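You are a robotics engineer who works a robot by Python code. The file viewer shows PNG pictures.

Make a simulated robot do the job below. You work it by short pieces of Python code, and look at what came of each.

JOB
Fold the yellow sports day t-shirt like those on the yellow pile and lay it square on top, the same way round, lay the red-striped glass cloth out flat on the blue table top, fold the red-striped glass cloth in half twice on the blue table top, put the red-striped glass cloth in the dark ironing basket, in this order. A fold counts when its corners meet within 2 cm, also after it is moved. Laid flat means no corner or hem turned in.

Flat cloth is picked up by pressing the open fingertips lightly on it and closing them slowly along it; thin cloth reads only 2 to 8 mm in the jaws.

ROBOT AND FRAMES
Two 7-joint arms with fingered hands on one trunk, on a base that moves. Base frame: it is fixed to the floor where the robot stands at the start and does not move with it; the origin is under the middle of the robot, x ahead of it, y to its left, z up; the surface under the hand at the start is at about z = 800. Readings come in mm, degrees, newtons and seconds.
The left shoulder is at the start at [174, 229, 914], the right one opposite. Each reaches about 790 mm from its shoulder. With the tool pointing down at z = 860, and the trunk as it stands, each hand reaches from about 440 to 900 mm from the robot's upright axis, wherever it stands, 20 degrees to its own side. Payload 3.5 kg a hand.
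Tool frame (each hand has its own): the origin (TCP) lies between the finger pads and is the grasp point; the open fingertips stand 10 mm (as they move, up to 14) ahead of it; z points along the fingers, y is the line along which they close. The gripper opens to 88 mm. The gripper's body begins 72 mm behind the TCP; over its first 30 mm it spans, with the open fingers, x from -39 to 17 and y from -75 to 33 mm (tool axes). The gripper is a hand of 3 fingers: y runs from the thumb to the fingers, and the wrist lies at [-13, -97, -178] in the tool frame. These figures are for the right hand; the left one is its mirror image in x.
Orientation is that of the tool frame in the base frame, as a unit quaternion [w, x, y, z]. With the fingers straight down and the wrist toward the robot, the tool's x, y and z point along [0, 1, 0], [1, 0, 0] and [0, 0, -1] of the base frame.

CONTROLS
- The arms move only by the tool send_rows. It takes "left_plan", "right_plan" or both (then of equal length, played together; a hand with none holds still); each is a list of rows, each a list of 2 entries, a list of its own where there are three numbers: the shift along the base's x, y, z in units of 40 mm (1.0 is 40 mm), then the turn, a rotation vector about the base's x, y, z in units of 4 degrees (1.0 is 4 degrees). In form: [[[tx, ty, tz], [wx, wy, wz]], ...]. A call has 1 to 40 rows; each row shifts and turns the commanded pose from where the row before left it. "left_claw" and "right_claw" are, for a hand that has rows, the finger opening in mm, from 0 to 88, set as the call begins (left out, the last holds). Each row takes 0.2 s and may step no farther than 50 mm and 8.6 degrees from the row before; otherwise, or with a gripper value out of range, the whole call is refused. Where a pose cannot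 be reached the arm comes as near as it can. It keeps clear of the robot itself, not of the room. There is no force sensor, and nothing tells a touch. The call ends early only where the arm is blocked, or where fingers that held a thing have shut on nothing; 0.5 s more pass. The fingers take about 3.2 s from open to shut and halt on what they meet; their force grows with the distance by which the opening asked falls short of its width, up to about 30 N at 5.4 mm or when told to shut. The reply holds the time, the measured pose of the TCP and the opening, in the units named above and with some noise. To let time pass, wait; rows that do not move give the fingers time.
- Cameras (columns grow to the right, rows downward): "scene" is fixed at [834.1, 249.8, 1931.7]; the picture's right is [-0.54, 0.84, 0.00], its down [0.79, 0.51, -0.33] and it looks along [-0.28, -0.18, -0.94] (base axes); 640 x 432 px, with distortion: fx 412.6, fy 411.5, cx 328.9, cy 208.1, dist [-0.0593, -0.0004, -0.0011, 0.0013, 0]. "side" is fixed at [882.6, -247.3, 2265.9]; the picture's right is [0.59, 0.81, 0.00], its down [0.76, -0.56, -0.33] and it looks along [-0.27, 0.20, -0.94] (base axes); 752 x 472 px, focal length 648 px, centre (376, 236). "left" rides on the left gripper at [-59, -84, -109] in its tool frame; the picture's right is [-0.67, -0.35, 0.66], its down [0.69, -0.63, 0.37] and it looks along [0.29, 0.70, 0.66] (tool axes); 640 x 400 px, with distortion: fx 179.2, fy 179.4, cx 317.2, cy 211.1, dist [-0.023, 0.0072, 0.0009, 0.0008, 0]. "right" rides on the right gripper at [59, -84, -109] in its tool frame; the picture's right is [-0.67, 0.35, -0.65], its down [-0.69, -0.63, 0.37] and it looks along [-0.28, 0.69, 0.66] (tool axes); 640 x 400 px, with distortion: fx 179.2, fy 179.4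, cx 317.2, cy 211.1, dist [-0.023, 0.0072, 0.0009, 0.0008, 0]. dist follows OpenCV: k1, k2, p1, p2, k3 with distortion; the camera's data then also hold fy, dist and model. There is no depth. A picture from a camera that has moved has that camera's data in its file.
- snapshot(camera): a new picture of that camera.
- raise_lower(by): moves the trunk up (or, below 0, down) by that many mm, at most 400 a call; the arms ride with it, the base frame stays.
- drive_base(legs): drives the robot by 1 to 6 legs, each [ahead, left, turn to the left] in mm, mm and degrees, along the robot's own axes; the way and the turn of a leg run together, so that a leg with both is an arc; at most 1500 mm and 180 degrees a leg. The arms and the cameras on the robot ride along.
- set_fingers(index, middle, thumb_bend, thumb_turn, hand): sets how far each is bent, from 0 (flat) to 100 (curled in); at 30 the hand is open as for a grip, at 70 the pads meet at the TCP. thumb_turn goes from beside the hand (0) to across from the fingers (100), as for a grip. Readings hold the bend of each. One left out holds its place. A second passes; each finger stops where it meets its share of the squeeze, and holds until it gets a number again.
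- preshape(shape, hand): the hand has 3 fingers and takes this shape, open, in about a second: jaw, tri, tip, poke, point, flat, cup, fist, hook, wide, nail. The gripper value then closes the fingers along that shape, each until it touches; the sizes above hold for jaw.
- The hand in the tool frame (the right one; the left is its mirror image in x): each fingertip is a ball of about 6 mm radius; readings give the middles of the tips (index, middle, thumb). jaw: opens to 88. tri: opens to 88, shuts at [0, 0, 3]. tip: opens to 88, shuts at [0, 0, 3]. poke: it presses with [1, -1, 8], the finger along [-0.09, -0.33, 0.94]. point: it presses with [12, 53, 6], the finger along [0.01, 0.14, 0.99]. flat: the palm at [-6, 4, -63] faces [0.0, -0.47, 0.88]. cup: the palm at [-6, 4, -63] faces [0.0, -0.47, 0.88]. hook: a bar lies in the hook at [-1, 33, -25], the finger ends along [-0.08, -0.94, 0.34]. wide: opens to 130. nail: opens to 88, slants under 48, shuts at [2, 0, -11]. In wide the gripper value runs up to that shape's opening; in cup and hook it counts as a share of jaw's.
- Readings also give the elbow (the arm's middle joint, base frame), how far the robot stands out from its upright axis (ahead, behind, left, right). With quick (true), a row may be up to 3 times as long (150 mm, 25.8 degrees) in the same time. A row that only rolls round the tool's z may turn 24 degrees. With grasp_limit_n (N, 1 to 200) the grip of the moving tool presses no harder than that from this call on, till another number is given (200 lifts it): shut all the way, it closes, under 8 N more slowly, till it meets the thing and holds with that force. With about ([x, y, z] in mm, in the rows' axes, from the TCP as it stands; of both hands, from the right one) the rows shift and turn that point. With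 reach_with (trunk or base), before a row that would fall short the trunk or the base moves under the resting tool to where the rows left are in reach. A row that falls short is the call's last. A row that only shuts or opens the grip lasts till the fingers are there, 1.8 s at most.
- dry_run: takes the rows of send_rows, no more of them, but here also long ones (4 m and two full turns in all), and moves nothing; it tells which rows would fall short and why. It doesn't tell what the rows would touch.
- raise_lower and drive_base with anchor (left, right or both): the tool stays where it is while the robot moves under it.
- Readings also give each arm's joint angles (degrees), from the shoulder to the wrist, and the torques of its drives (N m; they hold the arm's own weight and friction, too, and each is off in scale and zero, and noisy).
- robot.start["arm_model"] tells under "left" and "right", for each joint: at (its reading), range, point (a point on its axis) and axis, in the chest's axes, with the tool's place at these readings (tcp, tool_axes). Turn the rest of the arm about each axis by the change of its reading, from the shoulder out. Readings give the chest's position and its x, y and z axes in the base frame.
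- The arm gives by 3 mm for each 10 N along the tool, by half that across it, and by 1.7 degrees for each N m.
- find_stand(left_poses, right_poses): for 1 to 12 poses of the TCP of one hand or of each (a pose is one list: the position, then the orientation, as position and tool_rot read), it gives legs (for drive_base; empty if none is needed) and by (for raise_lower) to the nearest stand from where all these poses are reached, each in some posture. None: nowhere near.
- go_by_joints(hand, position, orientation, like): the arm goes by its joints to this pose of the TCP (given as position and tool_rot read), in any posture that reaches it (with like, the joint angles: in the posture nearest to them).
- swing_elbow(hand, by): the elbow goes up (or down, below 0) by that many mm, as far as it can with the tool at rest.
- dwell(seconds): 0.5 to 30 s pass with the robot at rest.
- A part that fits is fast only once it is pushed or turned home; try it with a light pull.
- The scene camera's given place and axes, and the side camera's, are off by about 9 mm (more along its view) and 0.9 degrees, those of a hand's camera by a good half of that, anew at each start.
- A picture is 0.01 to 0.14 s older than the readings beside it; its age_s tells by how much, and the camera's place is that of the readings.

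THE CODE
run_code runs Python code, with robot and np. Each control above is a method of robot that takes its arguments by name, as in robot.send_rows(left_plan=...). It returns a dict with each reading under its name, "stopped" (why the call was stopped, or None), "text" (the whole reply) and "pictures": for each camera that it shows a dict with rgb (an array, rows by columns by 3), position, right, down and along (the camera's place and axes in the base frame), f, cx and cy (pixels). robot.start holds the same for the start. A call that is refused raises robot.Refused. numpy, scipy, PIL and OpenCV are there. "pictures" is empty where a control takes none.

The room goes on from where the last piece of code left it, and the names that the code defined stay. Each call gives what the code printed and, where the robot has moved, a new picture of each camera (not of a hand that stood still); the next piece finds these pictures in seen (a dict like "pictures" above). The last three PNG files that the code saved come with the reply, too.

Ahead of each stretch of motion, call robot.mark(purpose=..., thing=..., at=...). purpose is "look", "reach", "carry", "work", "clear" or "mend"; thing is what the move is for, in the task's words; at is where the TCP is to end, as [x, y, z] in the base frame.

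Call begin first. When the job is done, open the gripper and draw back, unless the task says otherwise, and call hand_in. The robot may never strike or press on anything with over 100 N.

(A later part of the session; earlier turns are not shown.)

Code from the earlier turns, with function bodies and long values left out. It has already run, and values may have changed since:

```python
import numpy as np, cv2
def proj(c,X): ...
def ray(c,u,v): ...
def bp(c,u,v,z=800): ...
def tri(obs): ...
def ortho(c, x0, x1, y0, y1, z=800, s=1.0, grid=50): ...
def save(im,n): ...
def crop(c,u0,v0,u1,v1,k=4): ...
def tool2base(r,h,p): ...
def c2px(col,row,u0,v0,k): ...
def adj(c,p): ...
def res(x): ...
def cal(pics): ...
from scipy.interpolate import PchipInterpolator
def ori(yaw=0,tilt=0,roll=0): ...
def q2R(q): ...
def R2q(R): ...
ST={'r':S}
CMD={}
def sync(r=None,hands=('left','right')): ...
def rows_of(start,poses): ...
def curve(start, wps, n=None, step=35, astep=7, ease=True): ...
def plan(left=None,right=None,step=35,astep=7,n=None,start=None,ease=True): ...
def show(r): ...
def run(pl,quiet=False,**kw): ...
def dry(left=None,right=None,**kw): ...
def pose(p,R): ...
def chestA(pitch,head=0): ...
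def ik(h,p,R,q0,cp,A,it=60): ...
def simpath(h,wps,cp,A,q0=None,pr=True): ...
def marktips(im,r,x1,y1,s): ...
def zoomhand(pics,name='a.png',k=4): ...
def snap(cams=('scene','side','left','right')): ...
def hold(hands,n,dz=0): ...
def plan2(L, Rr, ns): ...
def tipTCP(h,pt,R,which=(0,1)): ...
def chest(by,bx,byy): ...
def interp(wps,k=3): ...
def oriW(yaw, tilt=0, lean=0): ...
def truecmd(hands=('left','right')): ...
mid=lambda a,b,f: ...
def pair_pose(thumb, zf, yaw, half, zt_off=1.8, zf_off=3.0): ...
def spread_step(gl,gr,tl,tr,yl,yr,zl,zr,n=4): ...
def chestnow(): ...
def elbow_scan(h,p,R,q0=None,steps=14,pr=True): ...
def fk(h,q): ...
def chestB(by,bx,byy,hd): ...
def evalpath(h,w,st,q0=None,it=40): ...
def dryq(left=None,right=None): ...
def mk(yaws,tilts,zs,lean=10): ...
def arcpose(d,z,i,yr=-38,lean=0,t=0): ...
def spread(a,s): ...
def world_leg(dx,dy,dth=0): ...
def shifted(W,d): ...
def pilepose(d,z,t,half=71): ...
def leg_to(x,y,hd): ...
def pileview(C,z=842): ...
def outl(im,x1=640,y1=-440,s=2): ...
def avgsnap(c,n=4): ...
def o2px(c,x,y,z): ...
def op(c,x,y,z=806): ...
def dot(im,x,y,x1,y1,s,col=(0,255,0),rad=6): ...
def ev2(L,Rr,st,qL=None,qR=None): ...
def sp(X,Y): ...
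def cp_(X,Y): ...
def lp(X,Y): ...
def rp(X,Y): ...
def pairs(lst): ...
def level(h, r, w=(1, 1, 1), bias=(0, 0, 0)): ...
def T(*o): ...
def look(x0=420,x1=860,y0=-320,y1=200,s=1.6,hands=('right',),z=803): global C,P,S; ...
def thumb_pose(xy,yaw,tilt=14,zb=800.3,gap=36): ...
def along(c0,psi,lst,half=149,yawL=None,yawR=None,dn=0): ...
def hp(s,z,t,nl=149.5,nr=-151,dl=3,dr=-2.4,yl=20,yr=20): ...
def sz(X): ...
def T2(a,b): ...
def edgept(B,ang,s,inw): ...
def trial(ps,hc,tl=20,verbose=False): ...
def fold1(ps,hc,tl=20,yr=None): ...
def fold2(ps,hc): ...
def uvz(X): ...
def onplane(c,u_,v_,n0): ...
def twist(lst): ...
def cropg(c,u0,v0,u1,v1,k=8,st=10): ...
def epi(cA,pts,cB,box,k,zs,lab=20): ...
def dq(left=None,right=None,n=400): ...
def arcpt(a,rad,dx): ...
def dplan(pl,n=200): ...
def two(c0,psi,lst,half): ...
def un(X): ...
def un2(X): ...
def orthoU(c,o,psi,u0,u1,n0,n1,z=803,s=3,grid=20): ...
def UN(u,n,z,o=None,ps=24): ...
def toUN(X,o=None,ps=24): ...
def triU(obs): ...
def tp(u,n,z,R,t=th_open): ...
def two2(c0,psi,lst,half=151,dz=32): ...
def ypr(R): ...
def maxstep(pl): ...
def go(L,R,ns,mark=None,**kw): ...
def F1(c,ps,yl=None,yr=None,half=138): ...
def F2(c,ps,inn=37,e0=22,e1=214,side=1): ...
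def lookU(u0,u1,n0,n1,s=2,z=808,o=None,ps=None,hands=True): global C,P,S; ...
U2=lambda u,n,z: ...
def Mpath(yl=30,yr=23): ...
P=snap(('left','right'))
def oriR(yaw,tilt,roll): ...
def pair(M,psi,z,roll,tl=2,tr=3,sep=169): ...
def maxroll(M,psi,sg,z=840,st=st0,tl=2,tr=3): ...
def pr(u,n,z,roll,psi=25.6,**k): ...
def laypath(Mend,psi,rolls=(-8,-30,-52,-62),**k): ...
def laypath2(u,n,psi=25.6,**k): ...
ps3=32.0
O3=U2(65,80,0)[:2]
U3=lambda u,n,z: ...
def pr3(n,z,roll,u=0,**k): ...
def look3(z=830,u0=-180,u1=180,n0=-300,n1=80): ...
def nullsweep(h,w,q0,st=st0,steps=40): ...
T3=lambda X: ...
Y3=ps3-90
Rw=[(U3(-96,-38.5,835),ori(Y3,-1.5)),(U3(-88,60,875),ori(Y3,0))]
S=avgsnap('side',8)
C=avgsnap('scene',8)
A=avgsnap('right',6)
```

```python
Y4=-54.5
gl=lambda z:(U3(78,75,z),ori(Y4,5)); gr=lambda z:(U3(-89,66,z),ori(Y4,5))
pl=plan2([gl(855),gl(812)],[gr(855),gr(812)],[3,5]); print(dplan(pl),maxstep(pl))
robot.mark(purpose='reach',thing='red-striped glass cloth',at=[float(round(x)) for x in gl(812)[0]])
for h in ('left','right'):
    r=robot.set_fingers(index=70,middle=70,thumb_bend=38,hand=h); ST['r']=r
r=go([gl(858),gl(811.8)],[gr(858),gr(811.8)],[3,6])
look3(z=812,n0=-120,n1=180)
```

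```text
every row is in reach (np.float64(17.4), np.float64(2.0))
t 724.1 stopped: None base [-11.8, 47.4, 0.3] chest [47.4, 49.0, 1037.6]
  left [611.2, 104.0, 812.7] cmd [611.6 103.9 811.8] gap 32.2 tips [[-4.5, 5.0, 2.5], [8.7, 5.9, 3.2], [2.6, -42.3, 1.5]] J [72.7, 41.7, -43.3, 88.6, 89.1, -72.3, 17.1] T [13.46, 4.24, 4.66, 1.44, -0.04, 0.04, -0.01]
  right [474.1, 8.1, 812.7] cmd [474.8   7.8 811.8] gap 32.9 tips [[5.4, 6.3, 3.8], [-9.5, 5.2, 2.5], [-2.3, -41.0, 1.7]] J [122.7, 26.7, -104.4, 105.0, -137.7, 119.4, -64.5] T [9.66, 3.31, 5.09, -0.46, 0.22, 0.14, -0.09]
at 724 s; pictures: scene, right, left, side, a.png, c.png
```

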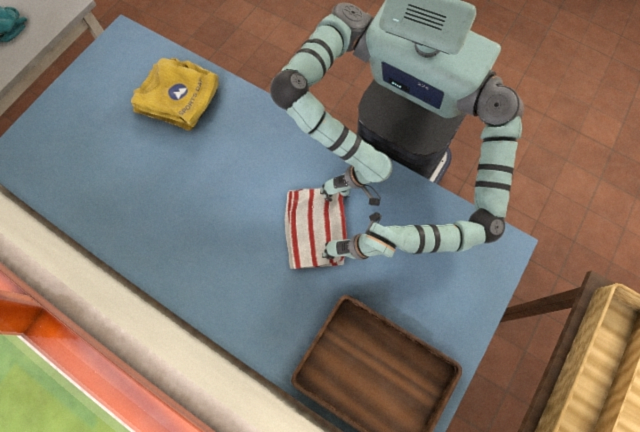

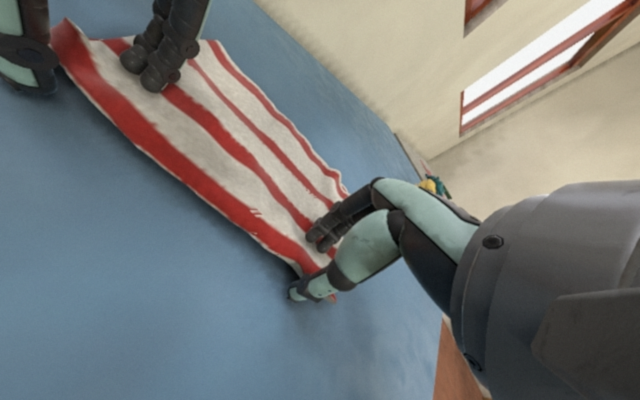

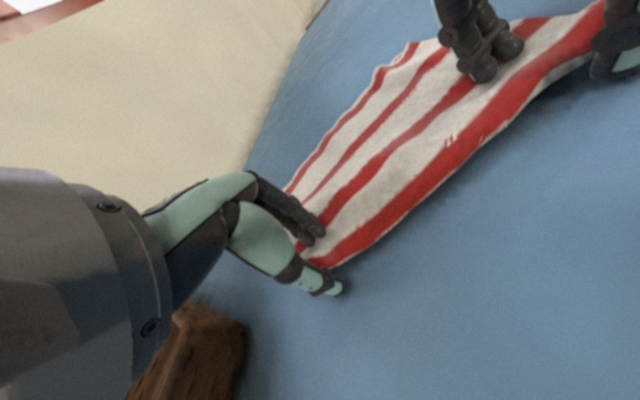

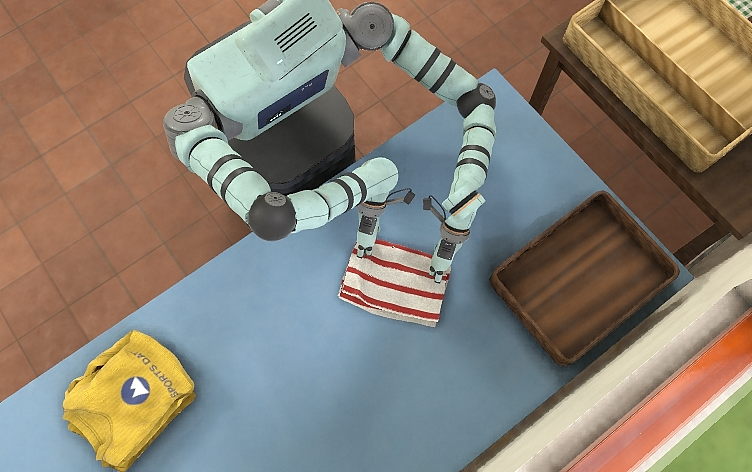

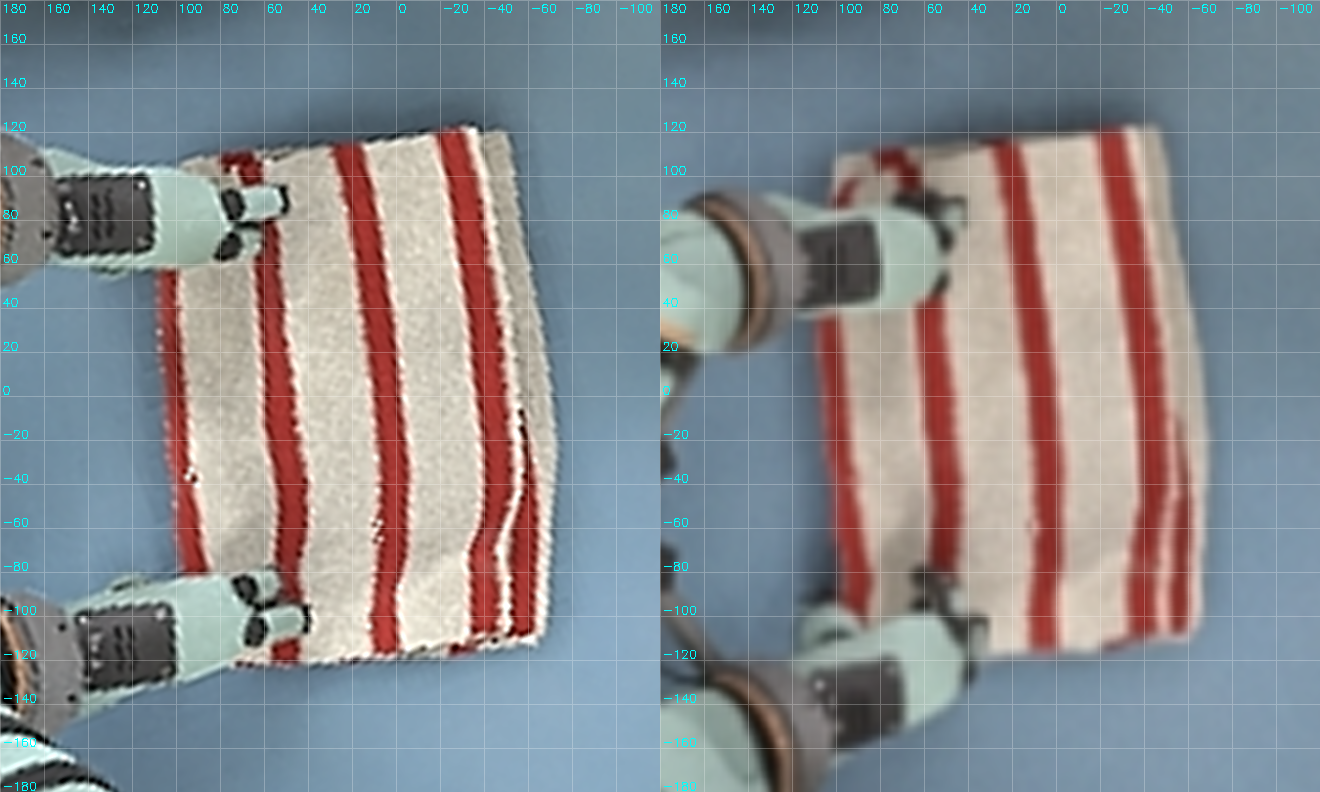

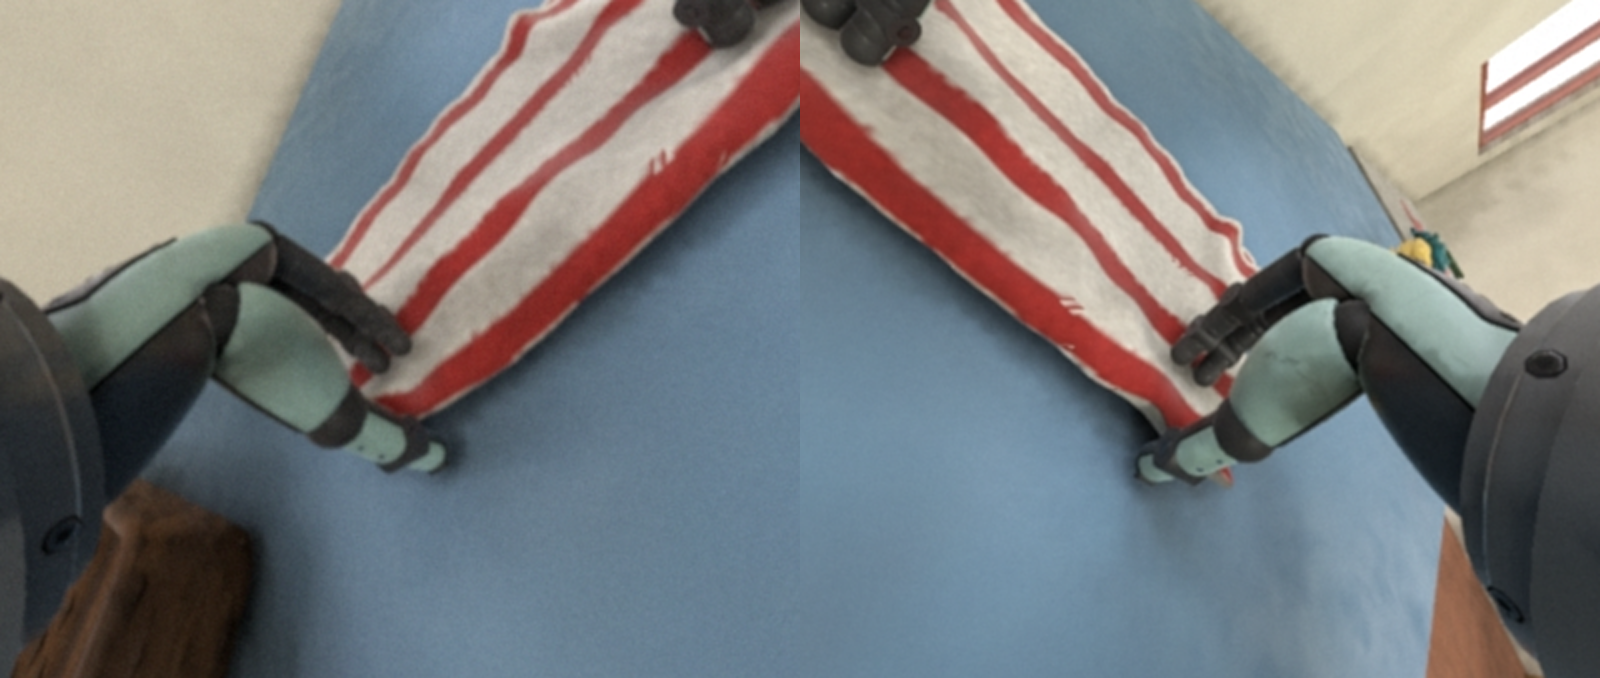

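```python
for h in ('left','right'):
    r=robot.set_fingers(thumb_bend=63,hand=h); ST['r']=r
r=robot.dwell(seconds=0.5); ST['r']=r; show(r)
look3(z=812,n0=-120,n1=180)
save(np.hstack([crop(P[h],230,170,410,330,4) for h in ('left','right')]),'c.png')
```

```text
t 727.0 stopped: None base [-11.8, 47.4, 0.3] chest [47.3, 48.7, 1037.4]
  left [611.3, 103.5, 813.0] cmd [611.6 103.9 811.8] gap 4.4 tips [[-4.7, 6.0, 3.1], [9.3, 7.3, 3.2], [-1.1, -13.0, 2.1]] J [72.8, 41.6, -43.3, 88.6, 89.1, -72.4, 17.1] T [12.77, 4.89, 4.38, 1.56, -0.02, -0.11, -0.01]
  right [474.6, 7.8, 812.7] cmd [474.8   7.8 811.8] gap 6.7 tips [[5.9, 6.5, 3.8], [-8.5, 5.9, 3.2], [0.5, -14.9, 3.1]] J [122.7, 26.7, -104.5, 104.8, -137.7, 119.4, -64.6] T [9.33, 2.64, 5.18, -0.35, 0.22, -0.04, -0.01]
at 727 s; pictures: scene, right, left, side, a.png, c.png
```

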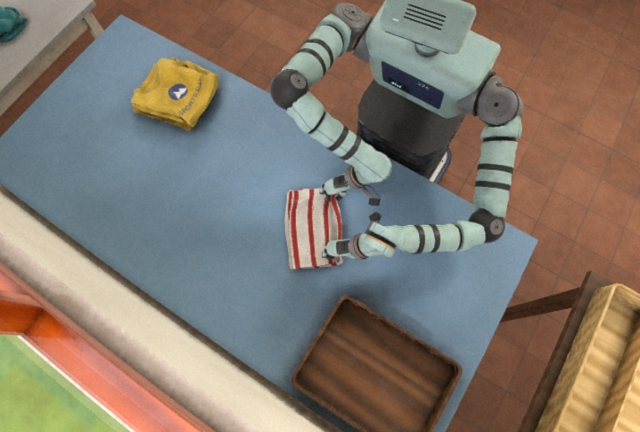

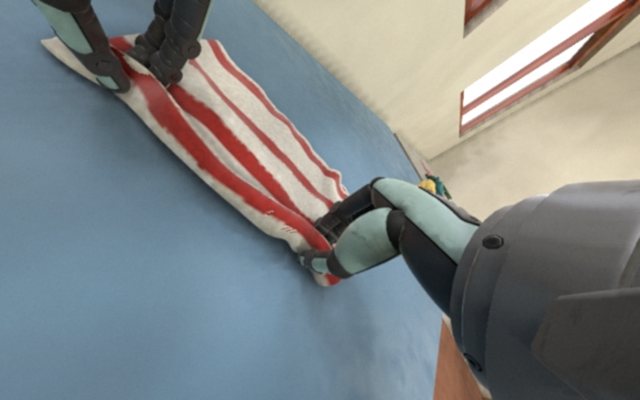

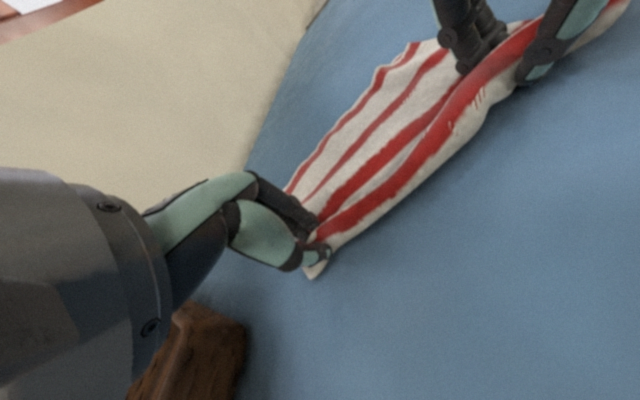

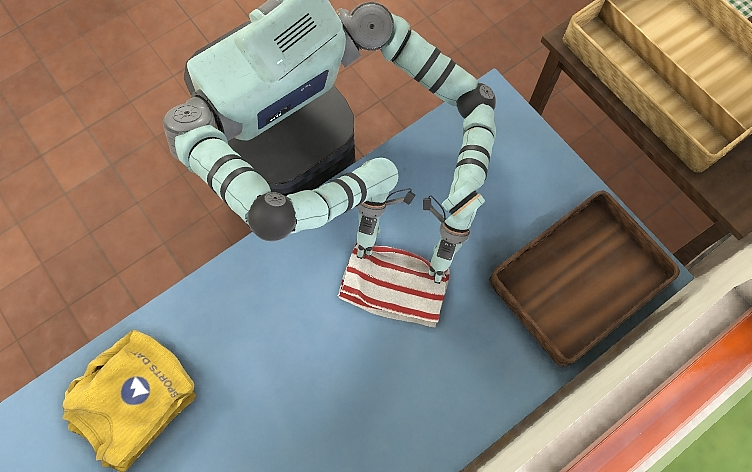

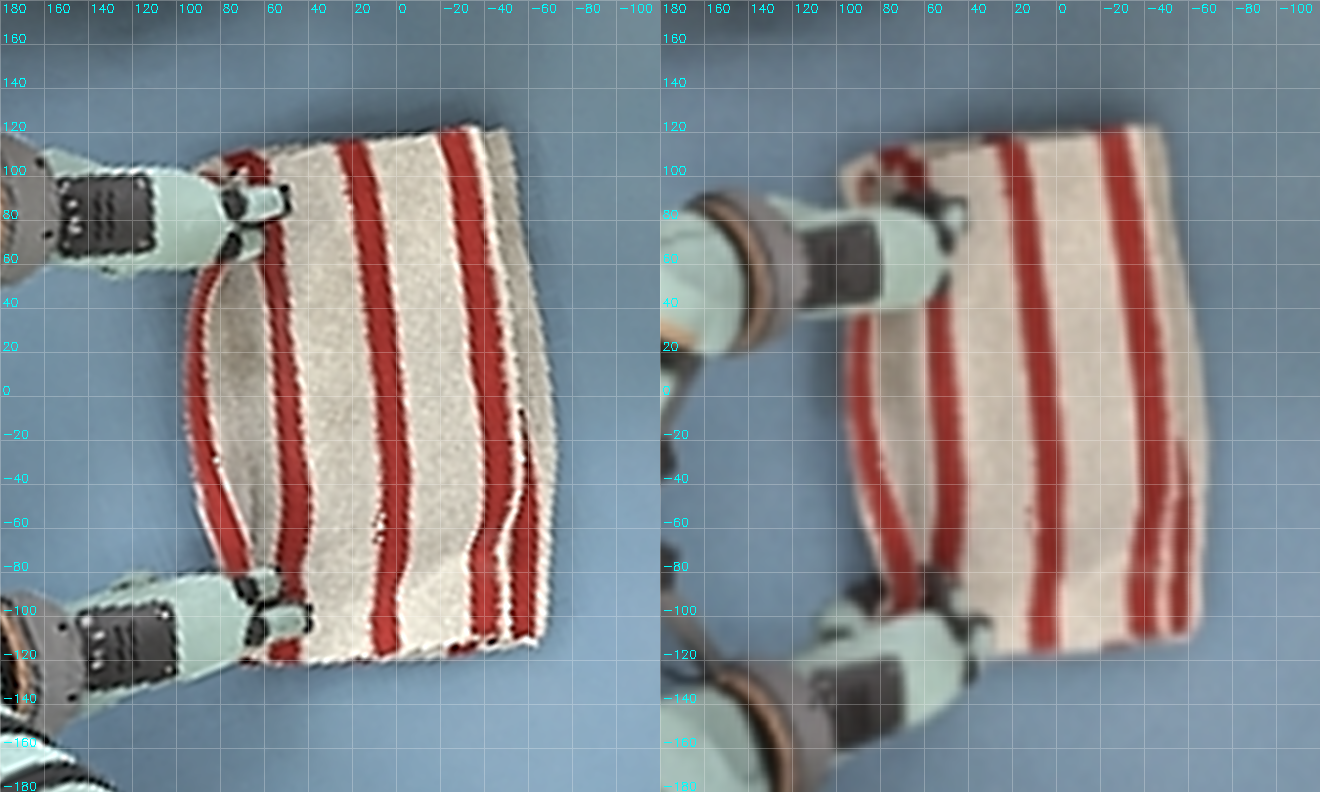

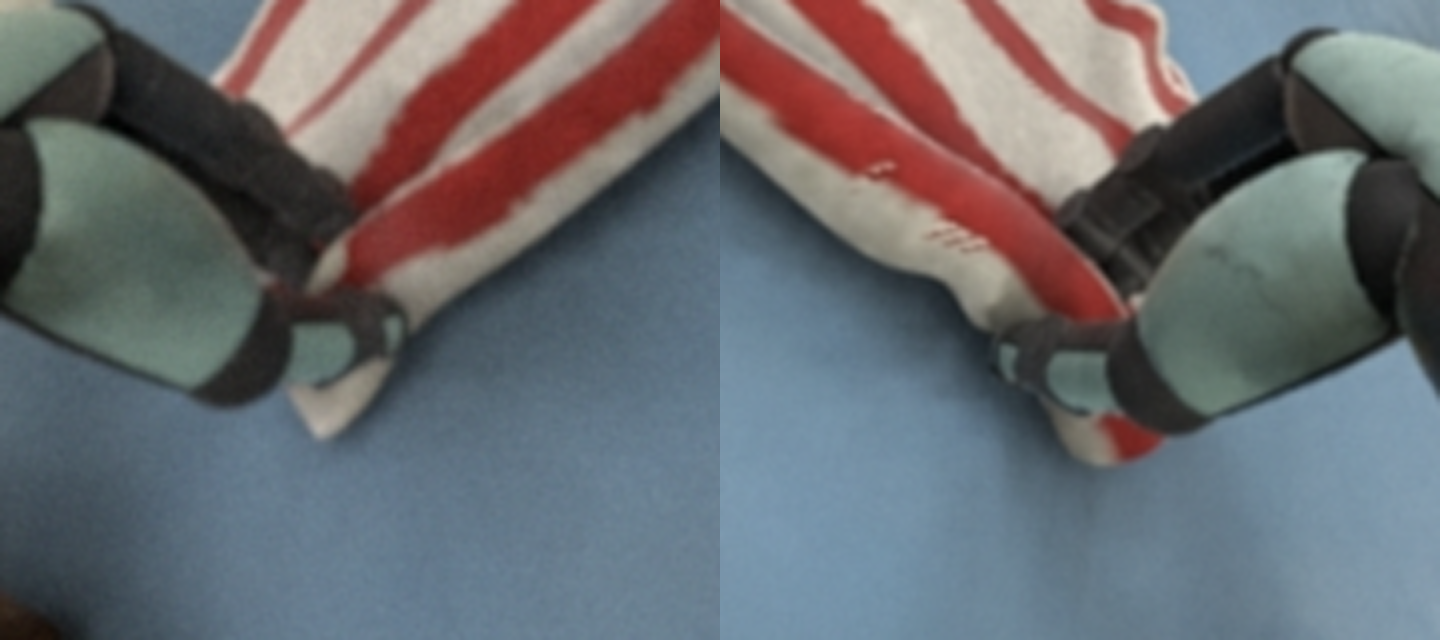

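```python
robot.mark(purpose='carry',thing='red-striped glass cloth',at=[760,448,826])
r=run(hold(('left','right'),3),left_claw=0,right_claw=0)
print(r['left_finger_gap'],r['right_finger_gap'],r['left_bend'],r['right_bend'])
r=go([(U3(79,62,875),ori(Y4,8))],[(U3(-88,53,875),ori(Y4,8))],[6])
look3(z=812,n0=-120,n1=180)
```

```text
t 728.7 stopped: None base [-11.9, 47.4, 0.3] chest [46.7, 49.0, 1037.5]
  left [611.1, 103.7, 813.9] cmd [611.6 103.9 811.8] gap 0.0 tips [[-5.1, 0.5, 2.8], [8.6, -1.2, 3.1], [-0.9, -11.3, 2.8]] J [72.8, 41.6, -43.3, 88.5, 89.2, -72.4, 17.0] T [12.01, 4.89, 3.89, 1.29, -0.07, -0.21, 0.03]
  right [474.0, 8.6, 813.1] cmd [474.8   7.8 811.8] gap 0.0 tips [[5.1, 0.1, 3.0], [-9.2, 0.9, 2.1], [-0.9, -12.3, 3.2]] J [122.7, 26.7, -104.4, 104.8, -137.7, 119.4, -64.7] T [9.12, 3.21, 4.2, -0.78, 0.09, 0.09, -0.02]
0.0 0.0 [71.0, 72.0, 67.0, 100.0] [71.0, 72.0, 67.0, 100.0]
t 730.4 stopped: None base [-11.9, 47.4, 0.3] chest [48.0, 48.9, 1037.4]
  left [619.4, 94.3, 875.5] cmd [619.4  93.4 875. ] gap 0.0 tips [[-4.5, 1.0, 3.3], [9.1, -2.9, 2.2], [-1.6, -10.3, 2.5]] J [78.4, 42.8, -41.4, 88.9, 93.6, -75.1, 19.8] T [14.6, 4.69, 5.73, 1.85, 0.03, 0.39, 0.0]
  right [482.5, -2.2, 874.8] cmd [482.5  -2.7 875. ] gap 0.0 tips [[5.1, 0.1, 3.0], [-9.2, 0.9, 2.1], [-1.6, -10.5, 2.6]] J [131.6, 30.3, -104.7, 106.2, -133.4, 122.1, -70.9] T [10.5, 3.19, 5.44, -2.05, -0.18, 0.18, 0.03]
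at 731 s; pictures: scene, right, left, side, a.png, c.png
```

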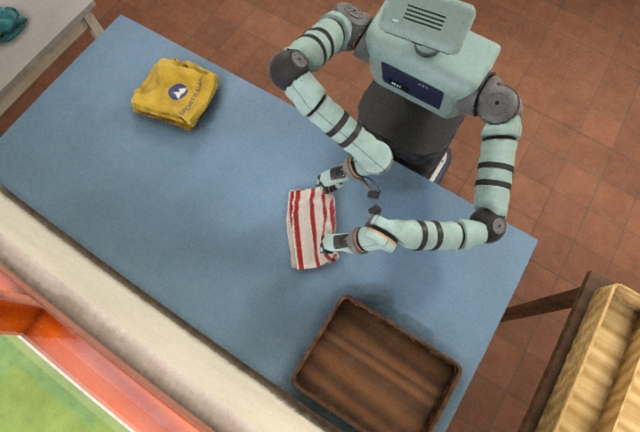

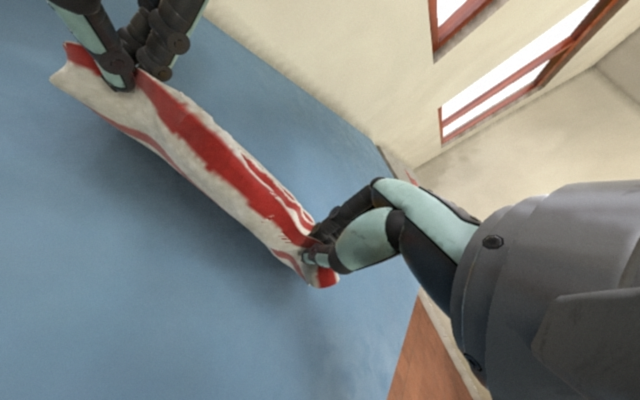

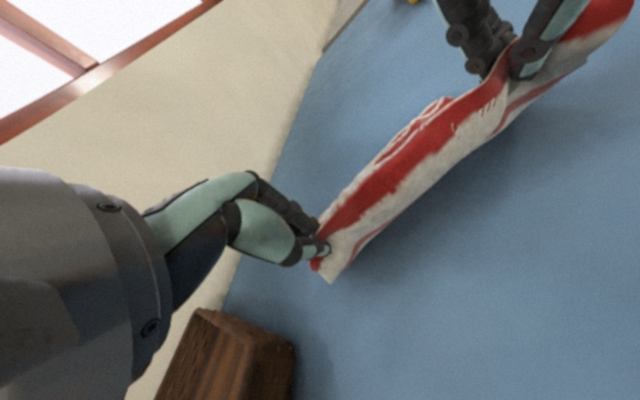

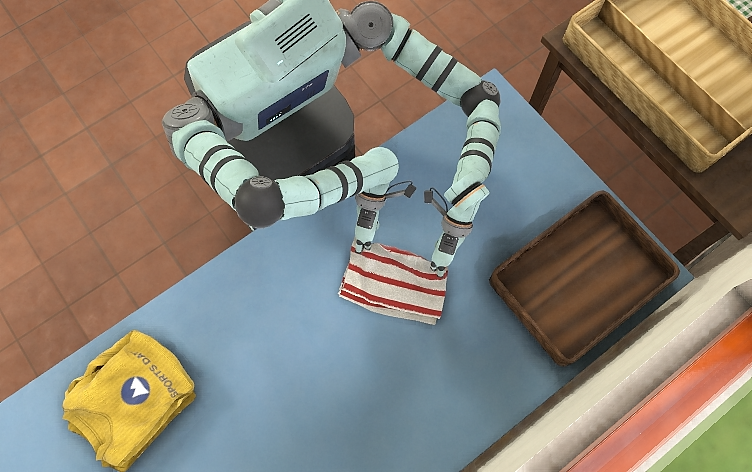

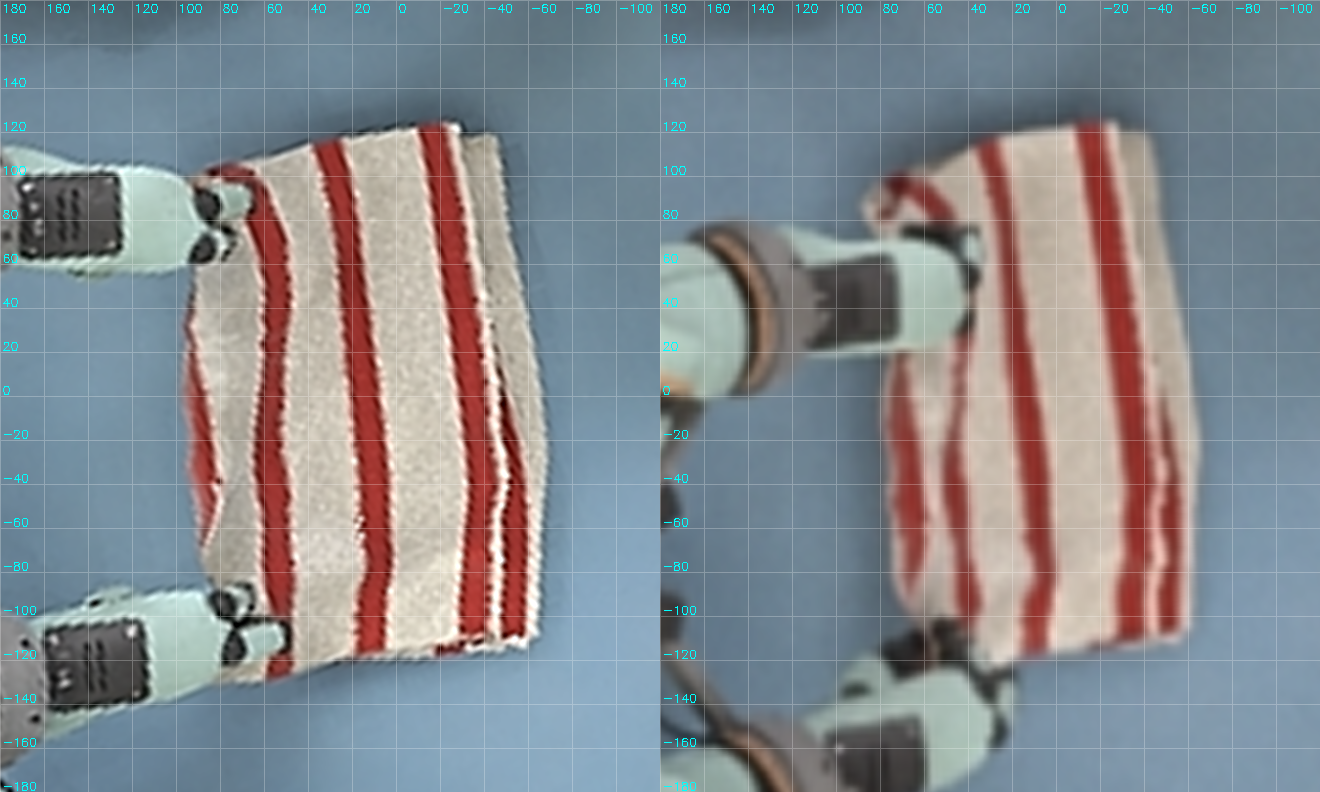

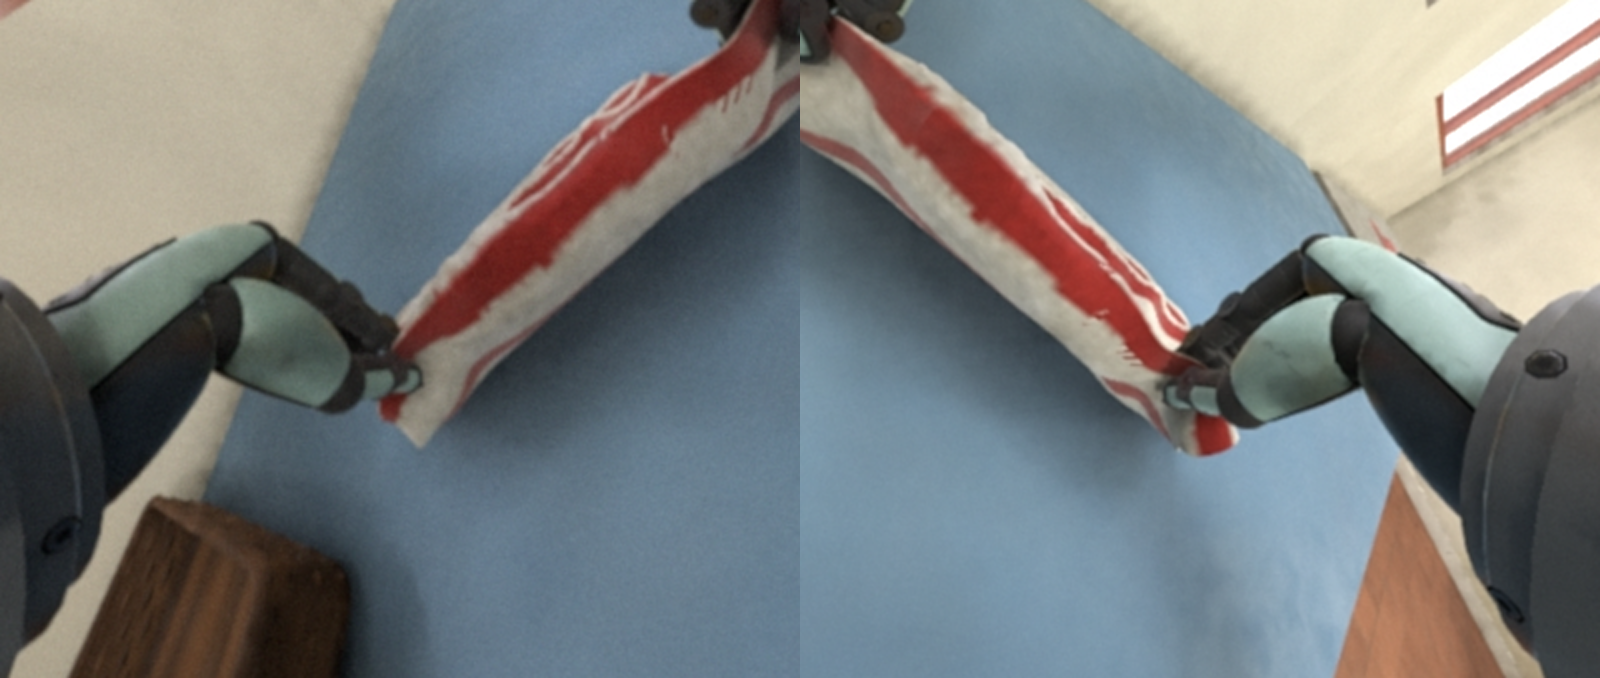

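```python
SEP=np.linalg.norm(CMD['left'][0]-CMD['right'][0]); print(SEP)
def pairY(x,y,z,yaw,tilt):
    d=np.array([-np.sin(np.radians(yaw)),np.cos(np.radians(yaw)),0])*SEP/2; M=np.array([x,y,z],float)
    return (M+d,ori(yaw,tilt)),(M-d,ori(yaw,tilt))
def planY(keys,ns):
    t=np.r_[0,np.cumsum(ns)]; f=PchipInterpolator(t,np.array(keys,float)); P_=[pairY(*f(i)) for i in range(1,t[-1]+1)]
    return {'left':[p[0] for p in P_],'right':[p[1] for p in P_]}
M=(CMD['left'][0]+CMD['right'][0])/2
K0=[M[0],M[1],M[2],Y4,8]
m1=U3(-2,18,0)
keys=[K0,[m1[0],m1[1],950,Y4,15],[610,25,1005,-35,20],[665,47,1020,0,25]]
pl=planY(keys,[7,6,8]); print(maxstep(pl),dplan(pl))
if 'every row' in dplan(pl):
    r=run(pl); KY=keys[-1]
    look(520,860,-150,250,s=2,hands=('left','right'),z=900)
```

```text
167.2423391369542
(np.float64(14.8), np.float64(5.0)) every row is in reach
t 735.4 stopped: None base [-11.8, 47.4, 0.3] chest [47.7, 48.4, 1038.3]
  left [665.1, 130.7, 1020.4] cmd [ 665.   130.6 1020. ] gap 0.0 tips [[-6.1, -0.1, 2.9], [8.7, -4.2, 2.3], [-1.6, -10.3, 2.5]] J [92.7, 43.7, -45.1, 98.4, 63.8, -104.5, 93.6] T [14.94, 3.81, 5.58, 0.34, -0.46, 0.05, 0.01]
  right [665.2, -36.8, 1019.7] cmd [ 665.   -36.6 1020. ] gap 0.0 tips [[5.1, 0.1, 3.0], [-8.3, 1.7, 1.8], [-1.6, -10.5, 2.6]] J [132.5, 55.2, -103.0, 99.5, -146.7, 70.9, -108.6] T [10.92, 2.5, 6.73, -2.42, -0.49, -0.11, 0.06]
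at 737 s; pictures: scene, right, left, side, a.png, c.png
```

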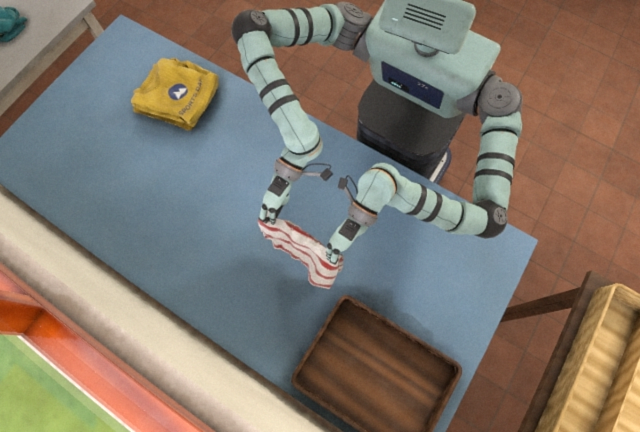

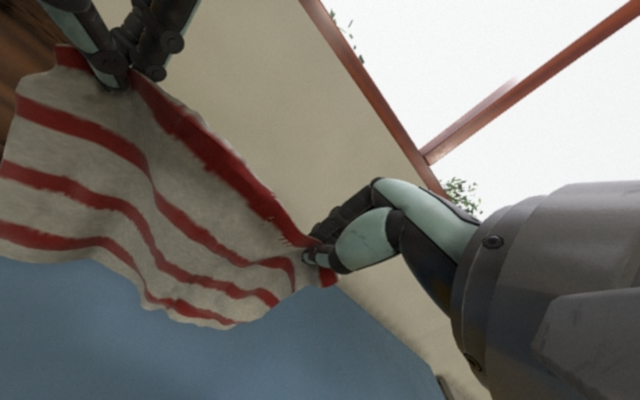

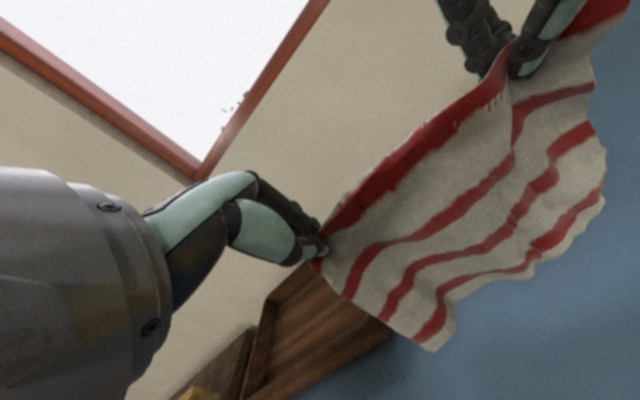

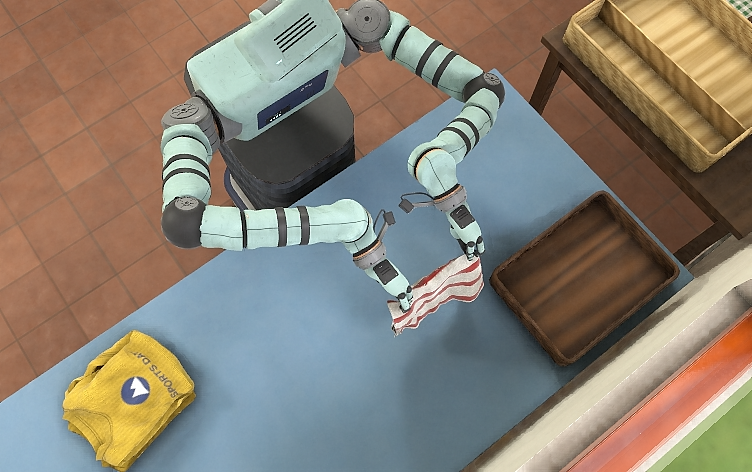

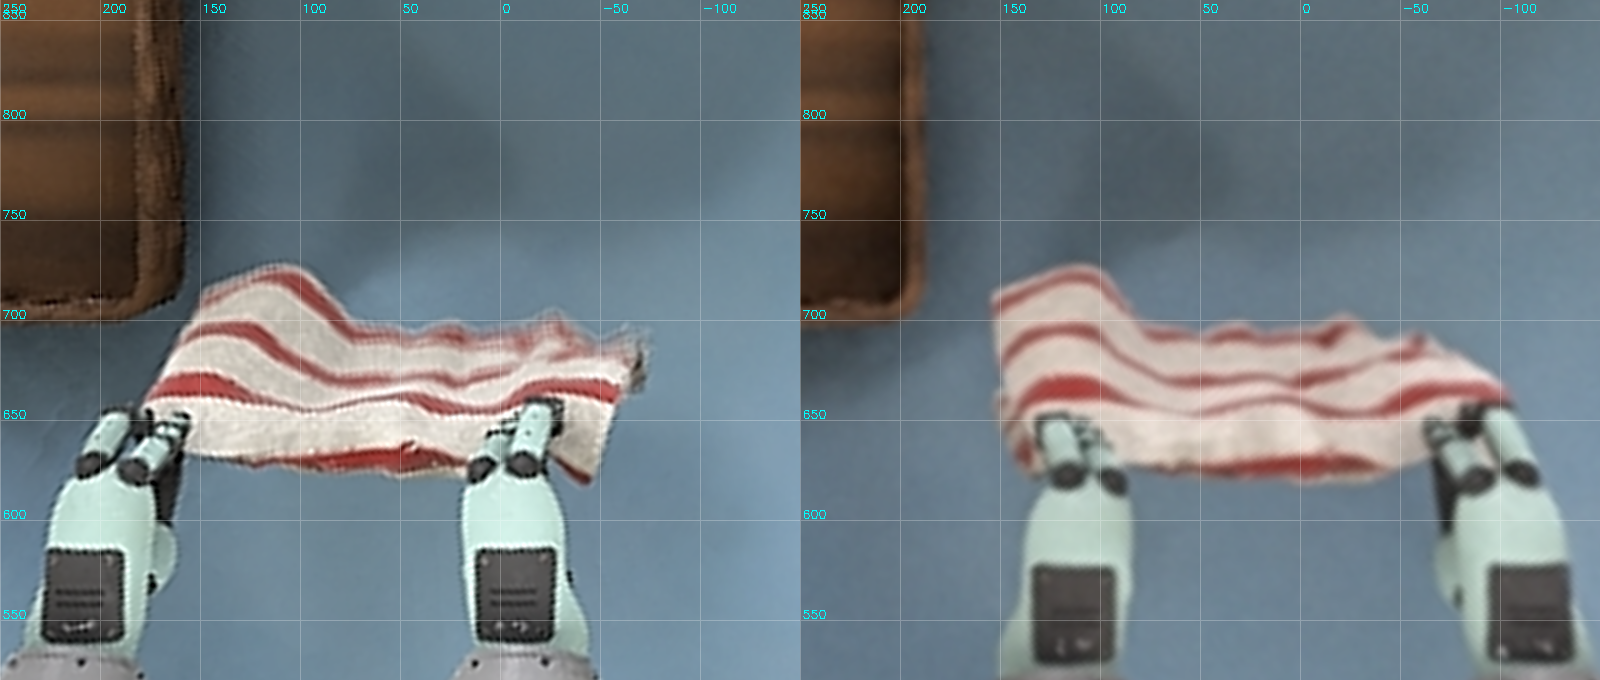

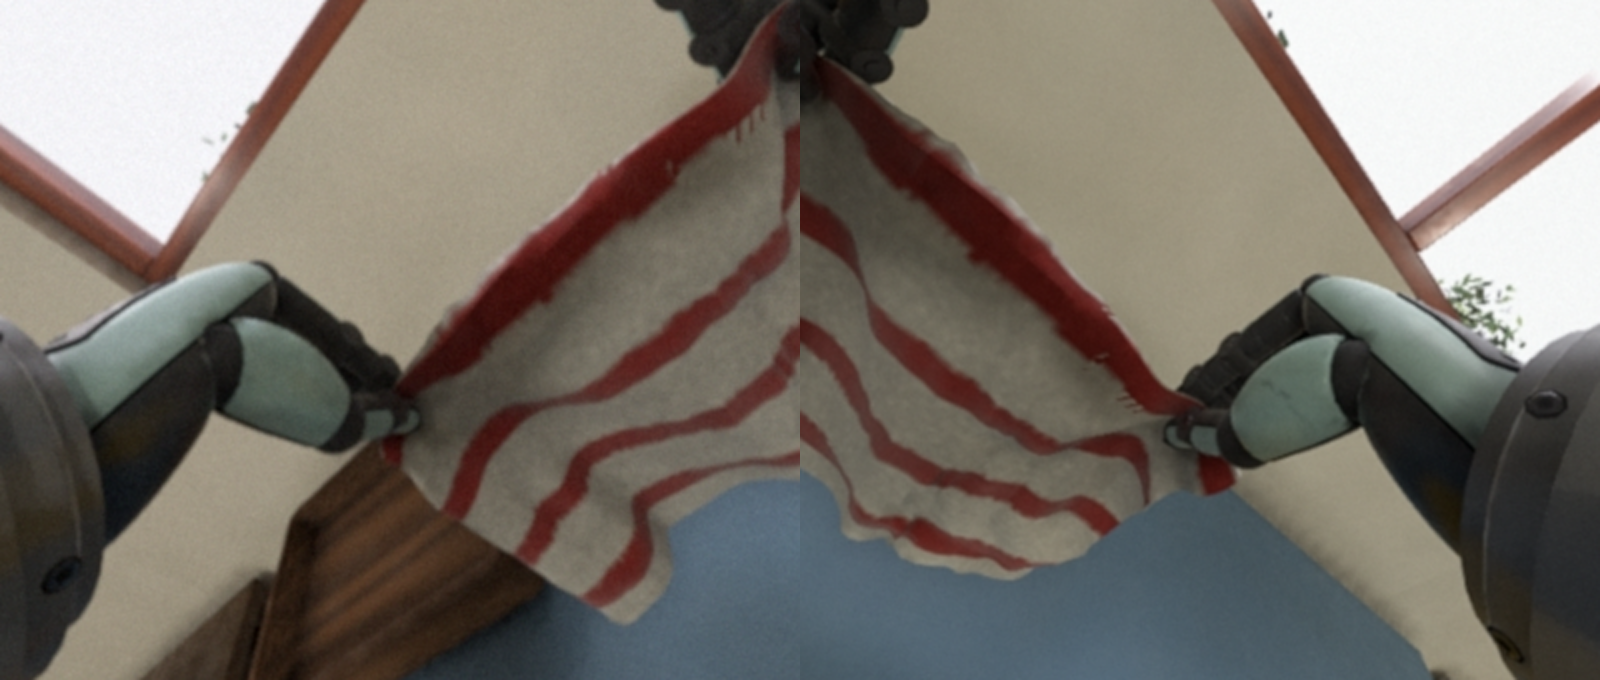

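```python
r=robot.drive_base(legs=[[36,319,0]]); ST['r']=r; print(r['text'])
sync(r); truecmd()
look(620,990,160,580,s=2,hands=('left','right'),z=890)
```

```text
time: 739.6
left_position: [699.5, 444.3, 1020.3]
left_tool_rot: [0.155, 0.692, 0.689, 0.151]
left_finger_gap: 0.0
left_shape: jaw
left_bend: [71.0, 73.0, 67.0, 100.0]
left_fingertips: [[-6.1, -0.1, 2.9], [8.7, -4.2, 2.3], [-1.6, -10.3, 2.5]]
left_joint angles: [92.7, 43.7, -45.1, 98.5, 63.8, -104.5, 93.6]
left_joint torques: [14.48, 4.74, 5.93, 0.73, -0.41, 0.02, 0.02]
left_elbow: [424.0, 701.0, 1028.0]
right_position: [699.8, 276.7, 1019.1]
right_tool_rot: [0.152, 0.693, 0.688, 0.152]
right_finger_gap: 0.0
right_shape: jaw
right_bend: [71.0, 72.0, 67.0, 100.0]
right_fingertips: [[5.1, 0.1, 3.0], [-8.3, 1.7, 1.8], [-1.6, -10.5, 2.6]]
right_joint angles: [132.5, 55.2, -103.0, 99.5, -146.8, 70.9, -108.6]
right_joint torques: [11.6, 1.82, 7.19, -2.75, -0.38, -0.08, -0.03]
right_elbow: [382.0, 29.0, 1201.0]
trunk travel left (down, up): [-125.0, 330.0]
robot x, y, heading: [21.9, 364.4, 0.2]
stands out: [700.0, 260.0, 400.0, 410.0]
chest position: [82.4, 362.6, 1038.3]
chest axes: [[0.9581, 0.003, -0.2864], [-0.0024, 1.0, 0.0023], [0.2864, -0.0016, 0.9581]]
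left true cmd [ 700.   447.3 1019.7] mine [ 699.5  444.3 1020.3]
right true cmd [ 699.6  278.9 1019.1] mine [ 699.8  276.7 1019.1]
at 740 s; pictures: scene, right, left, side, a.png, c.png
```

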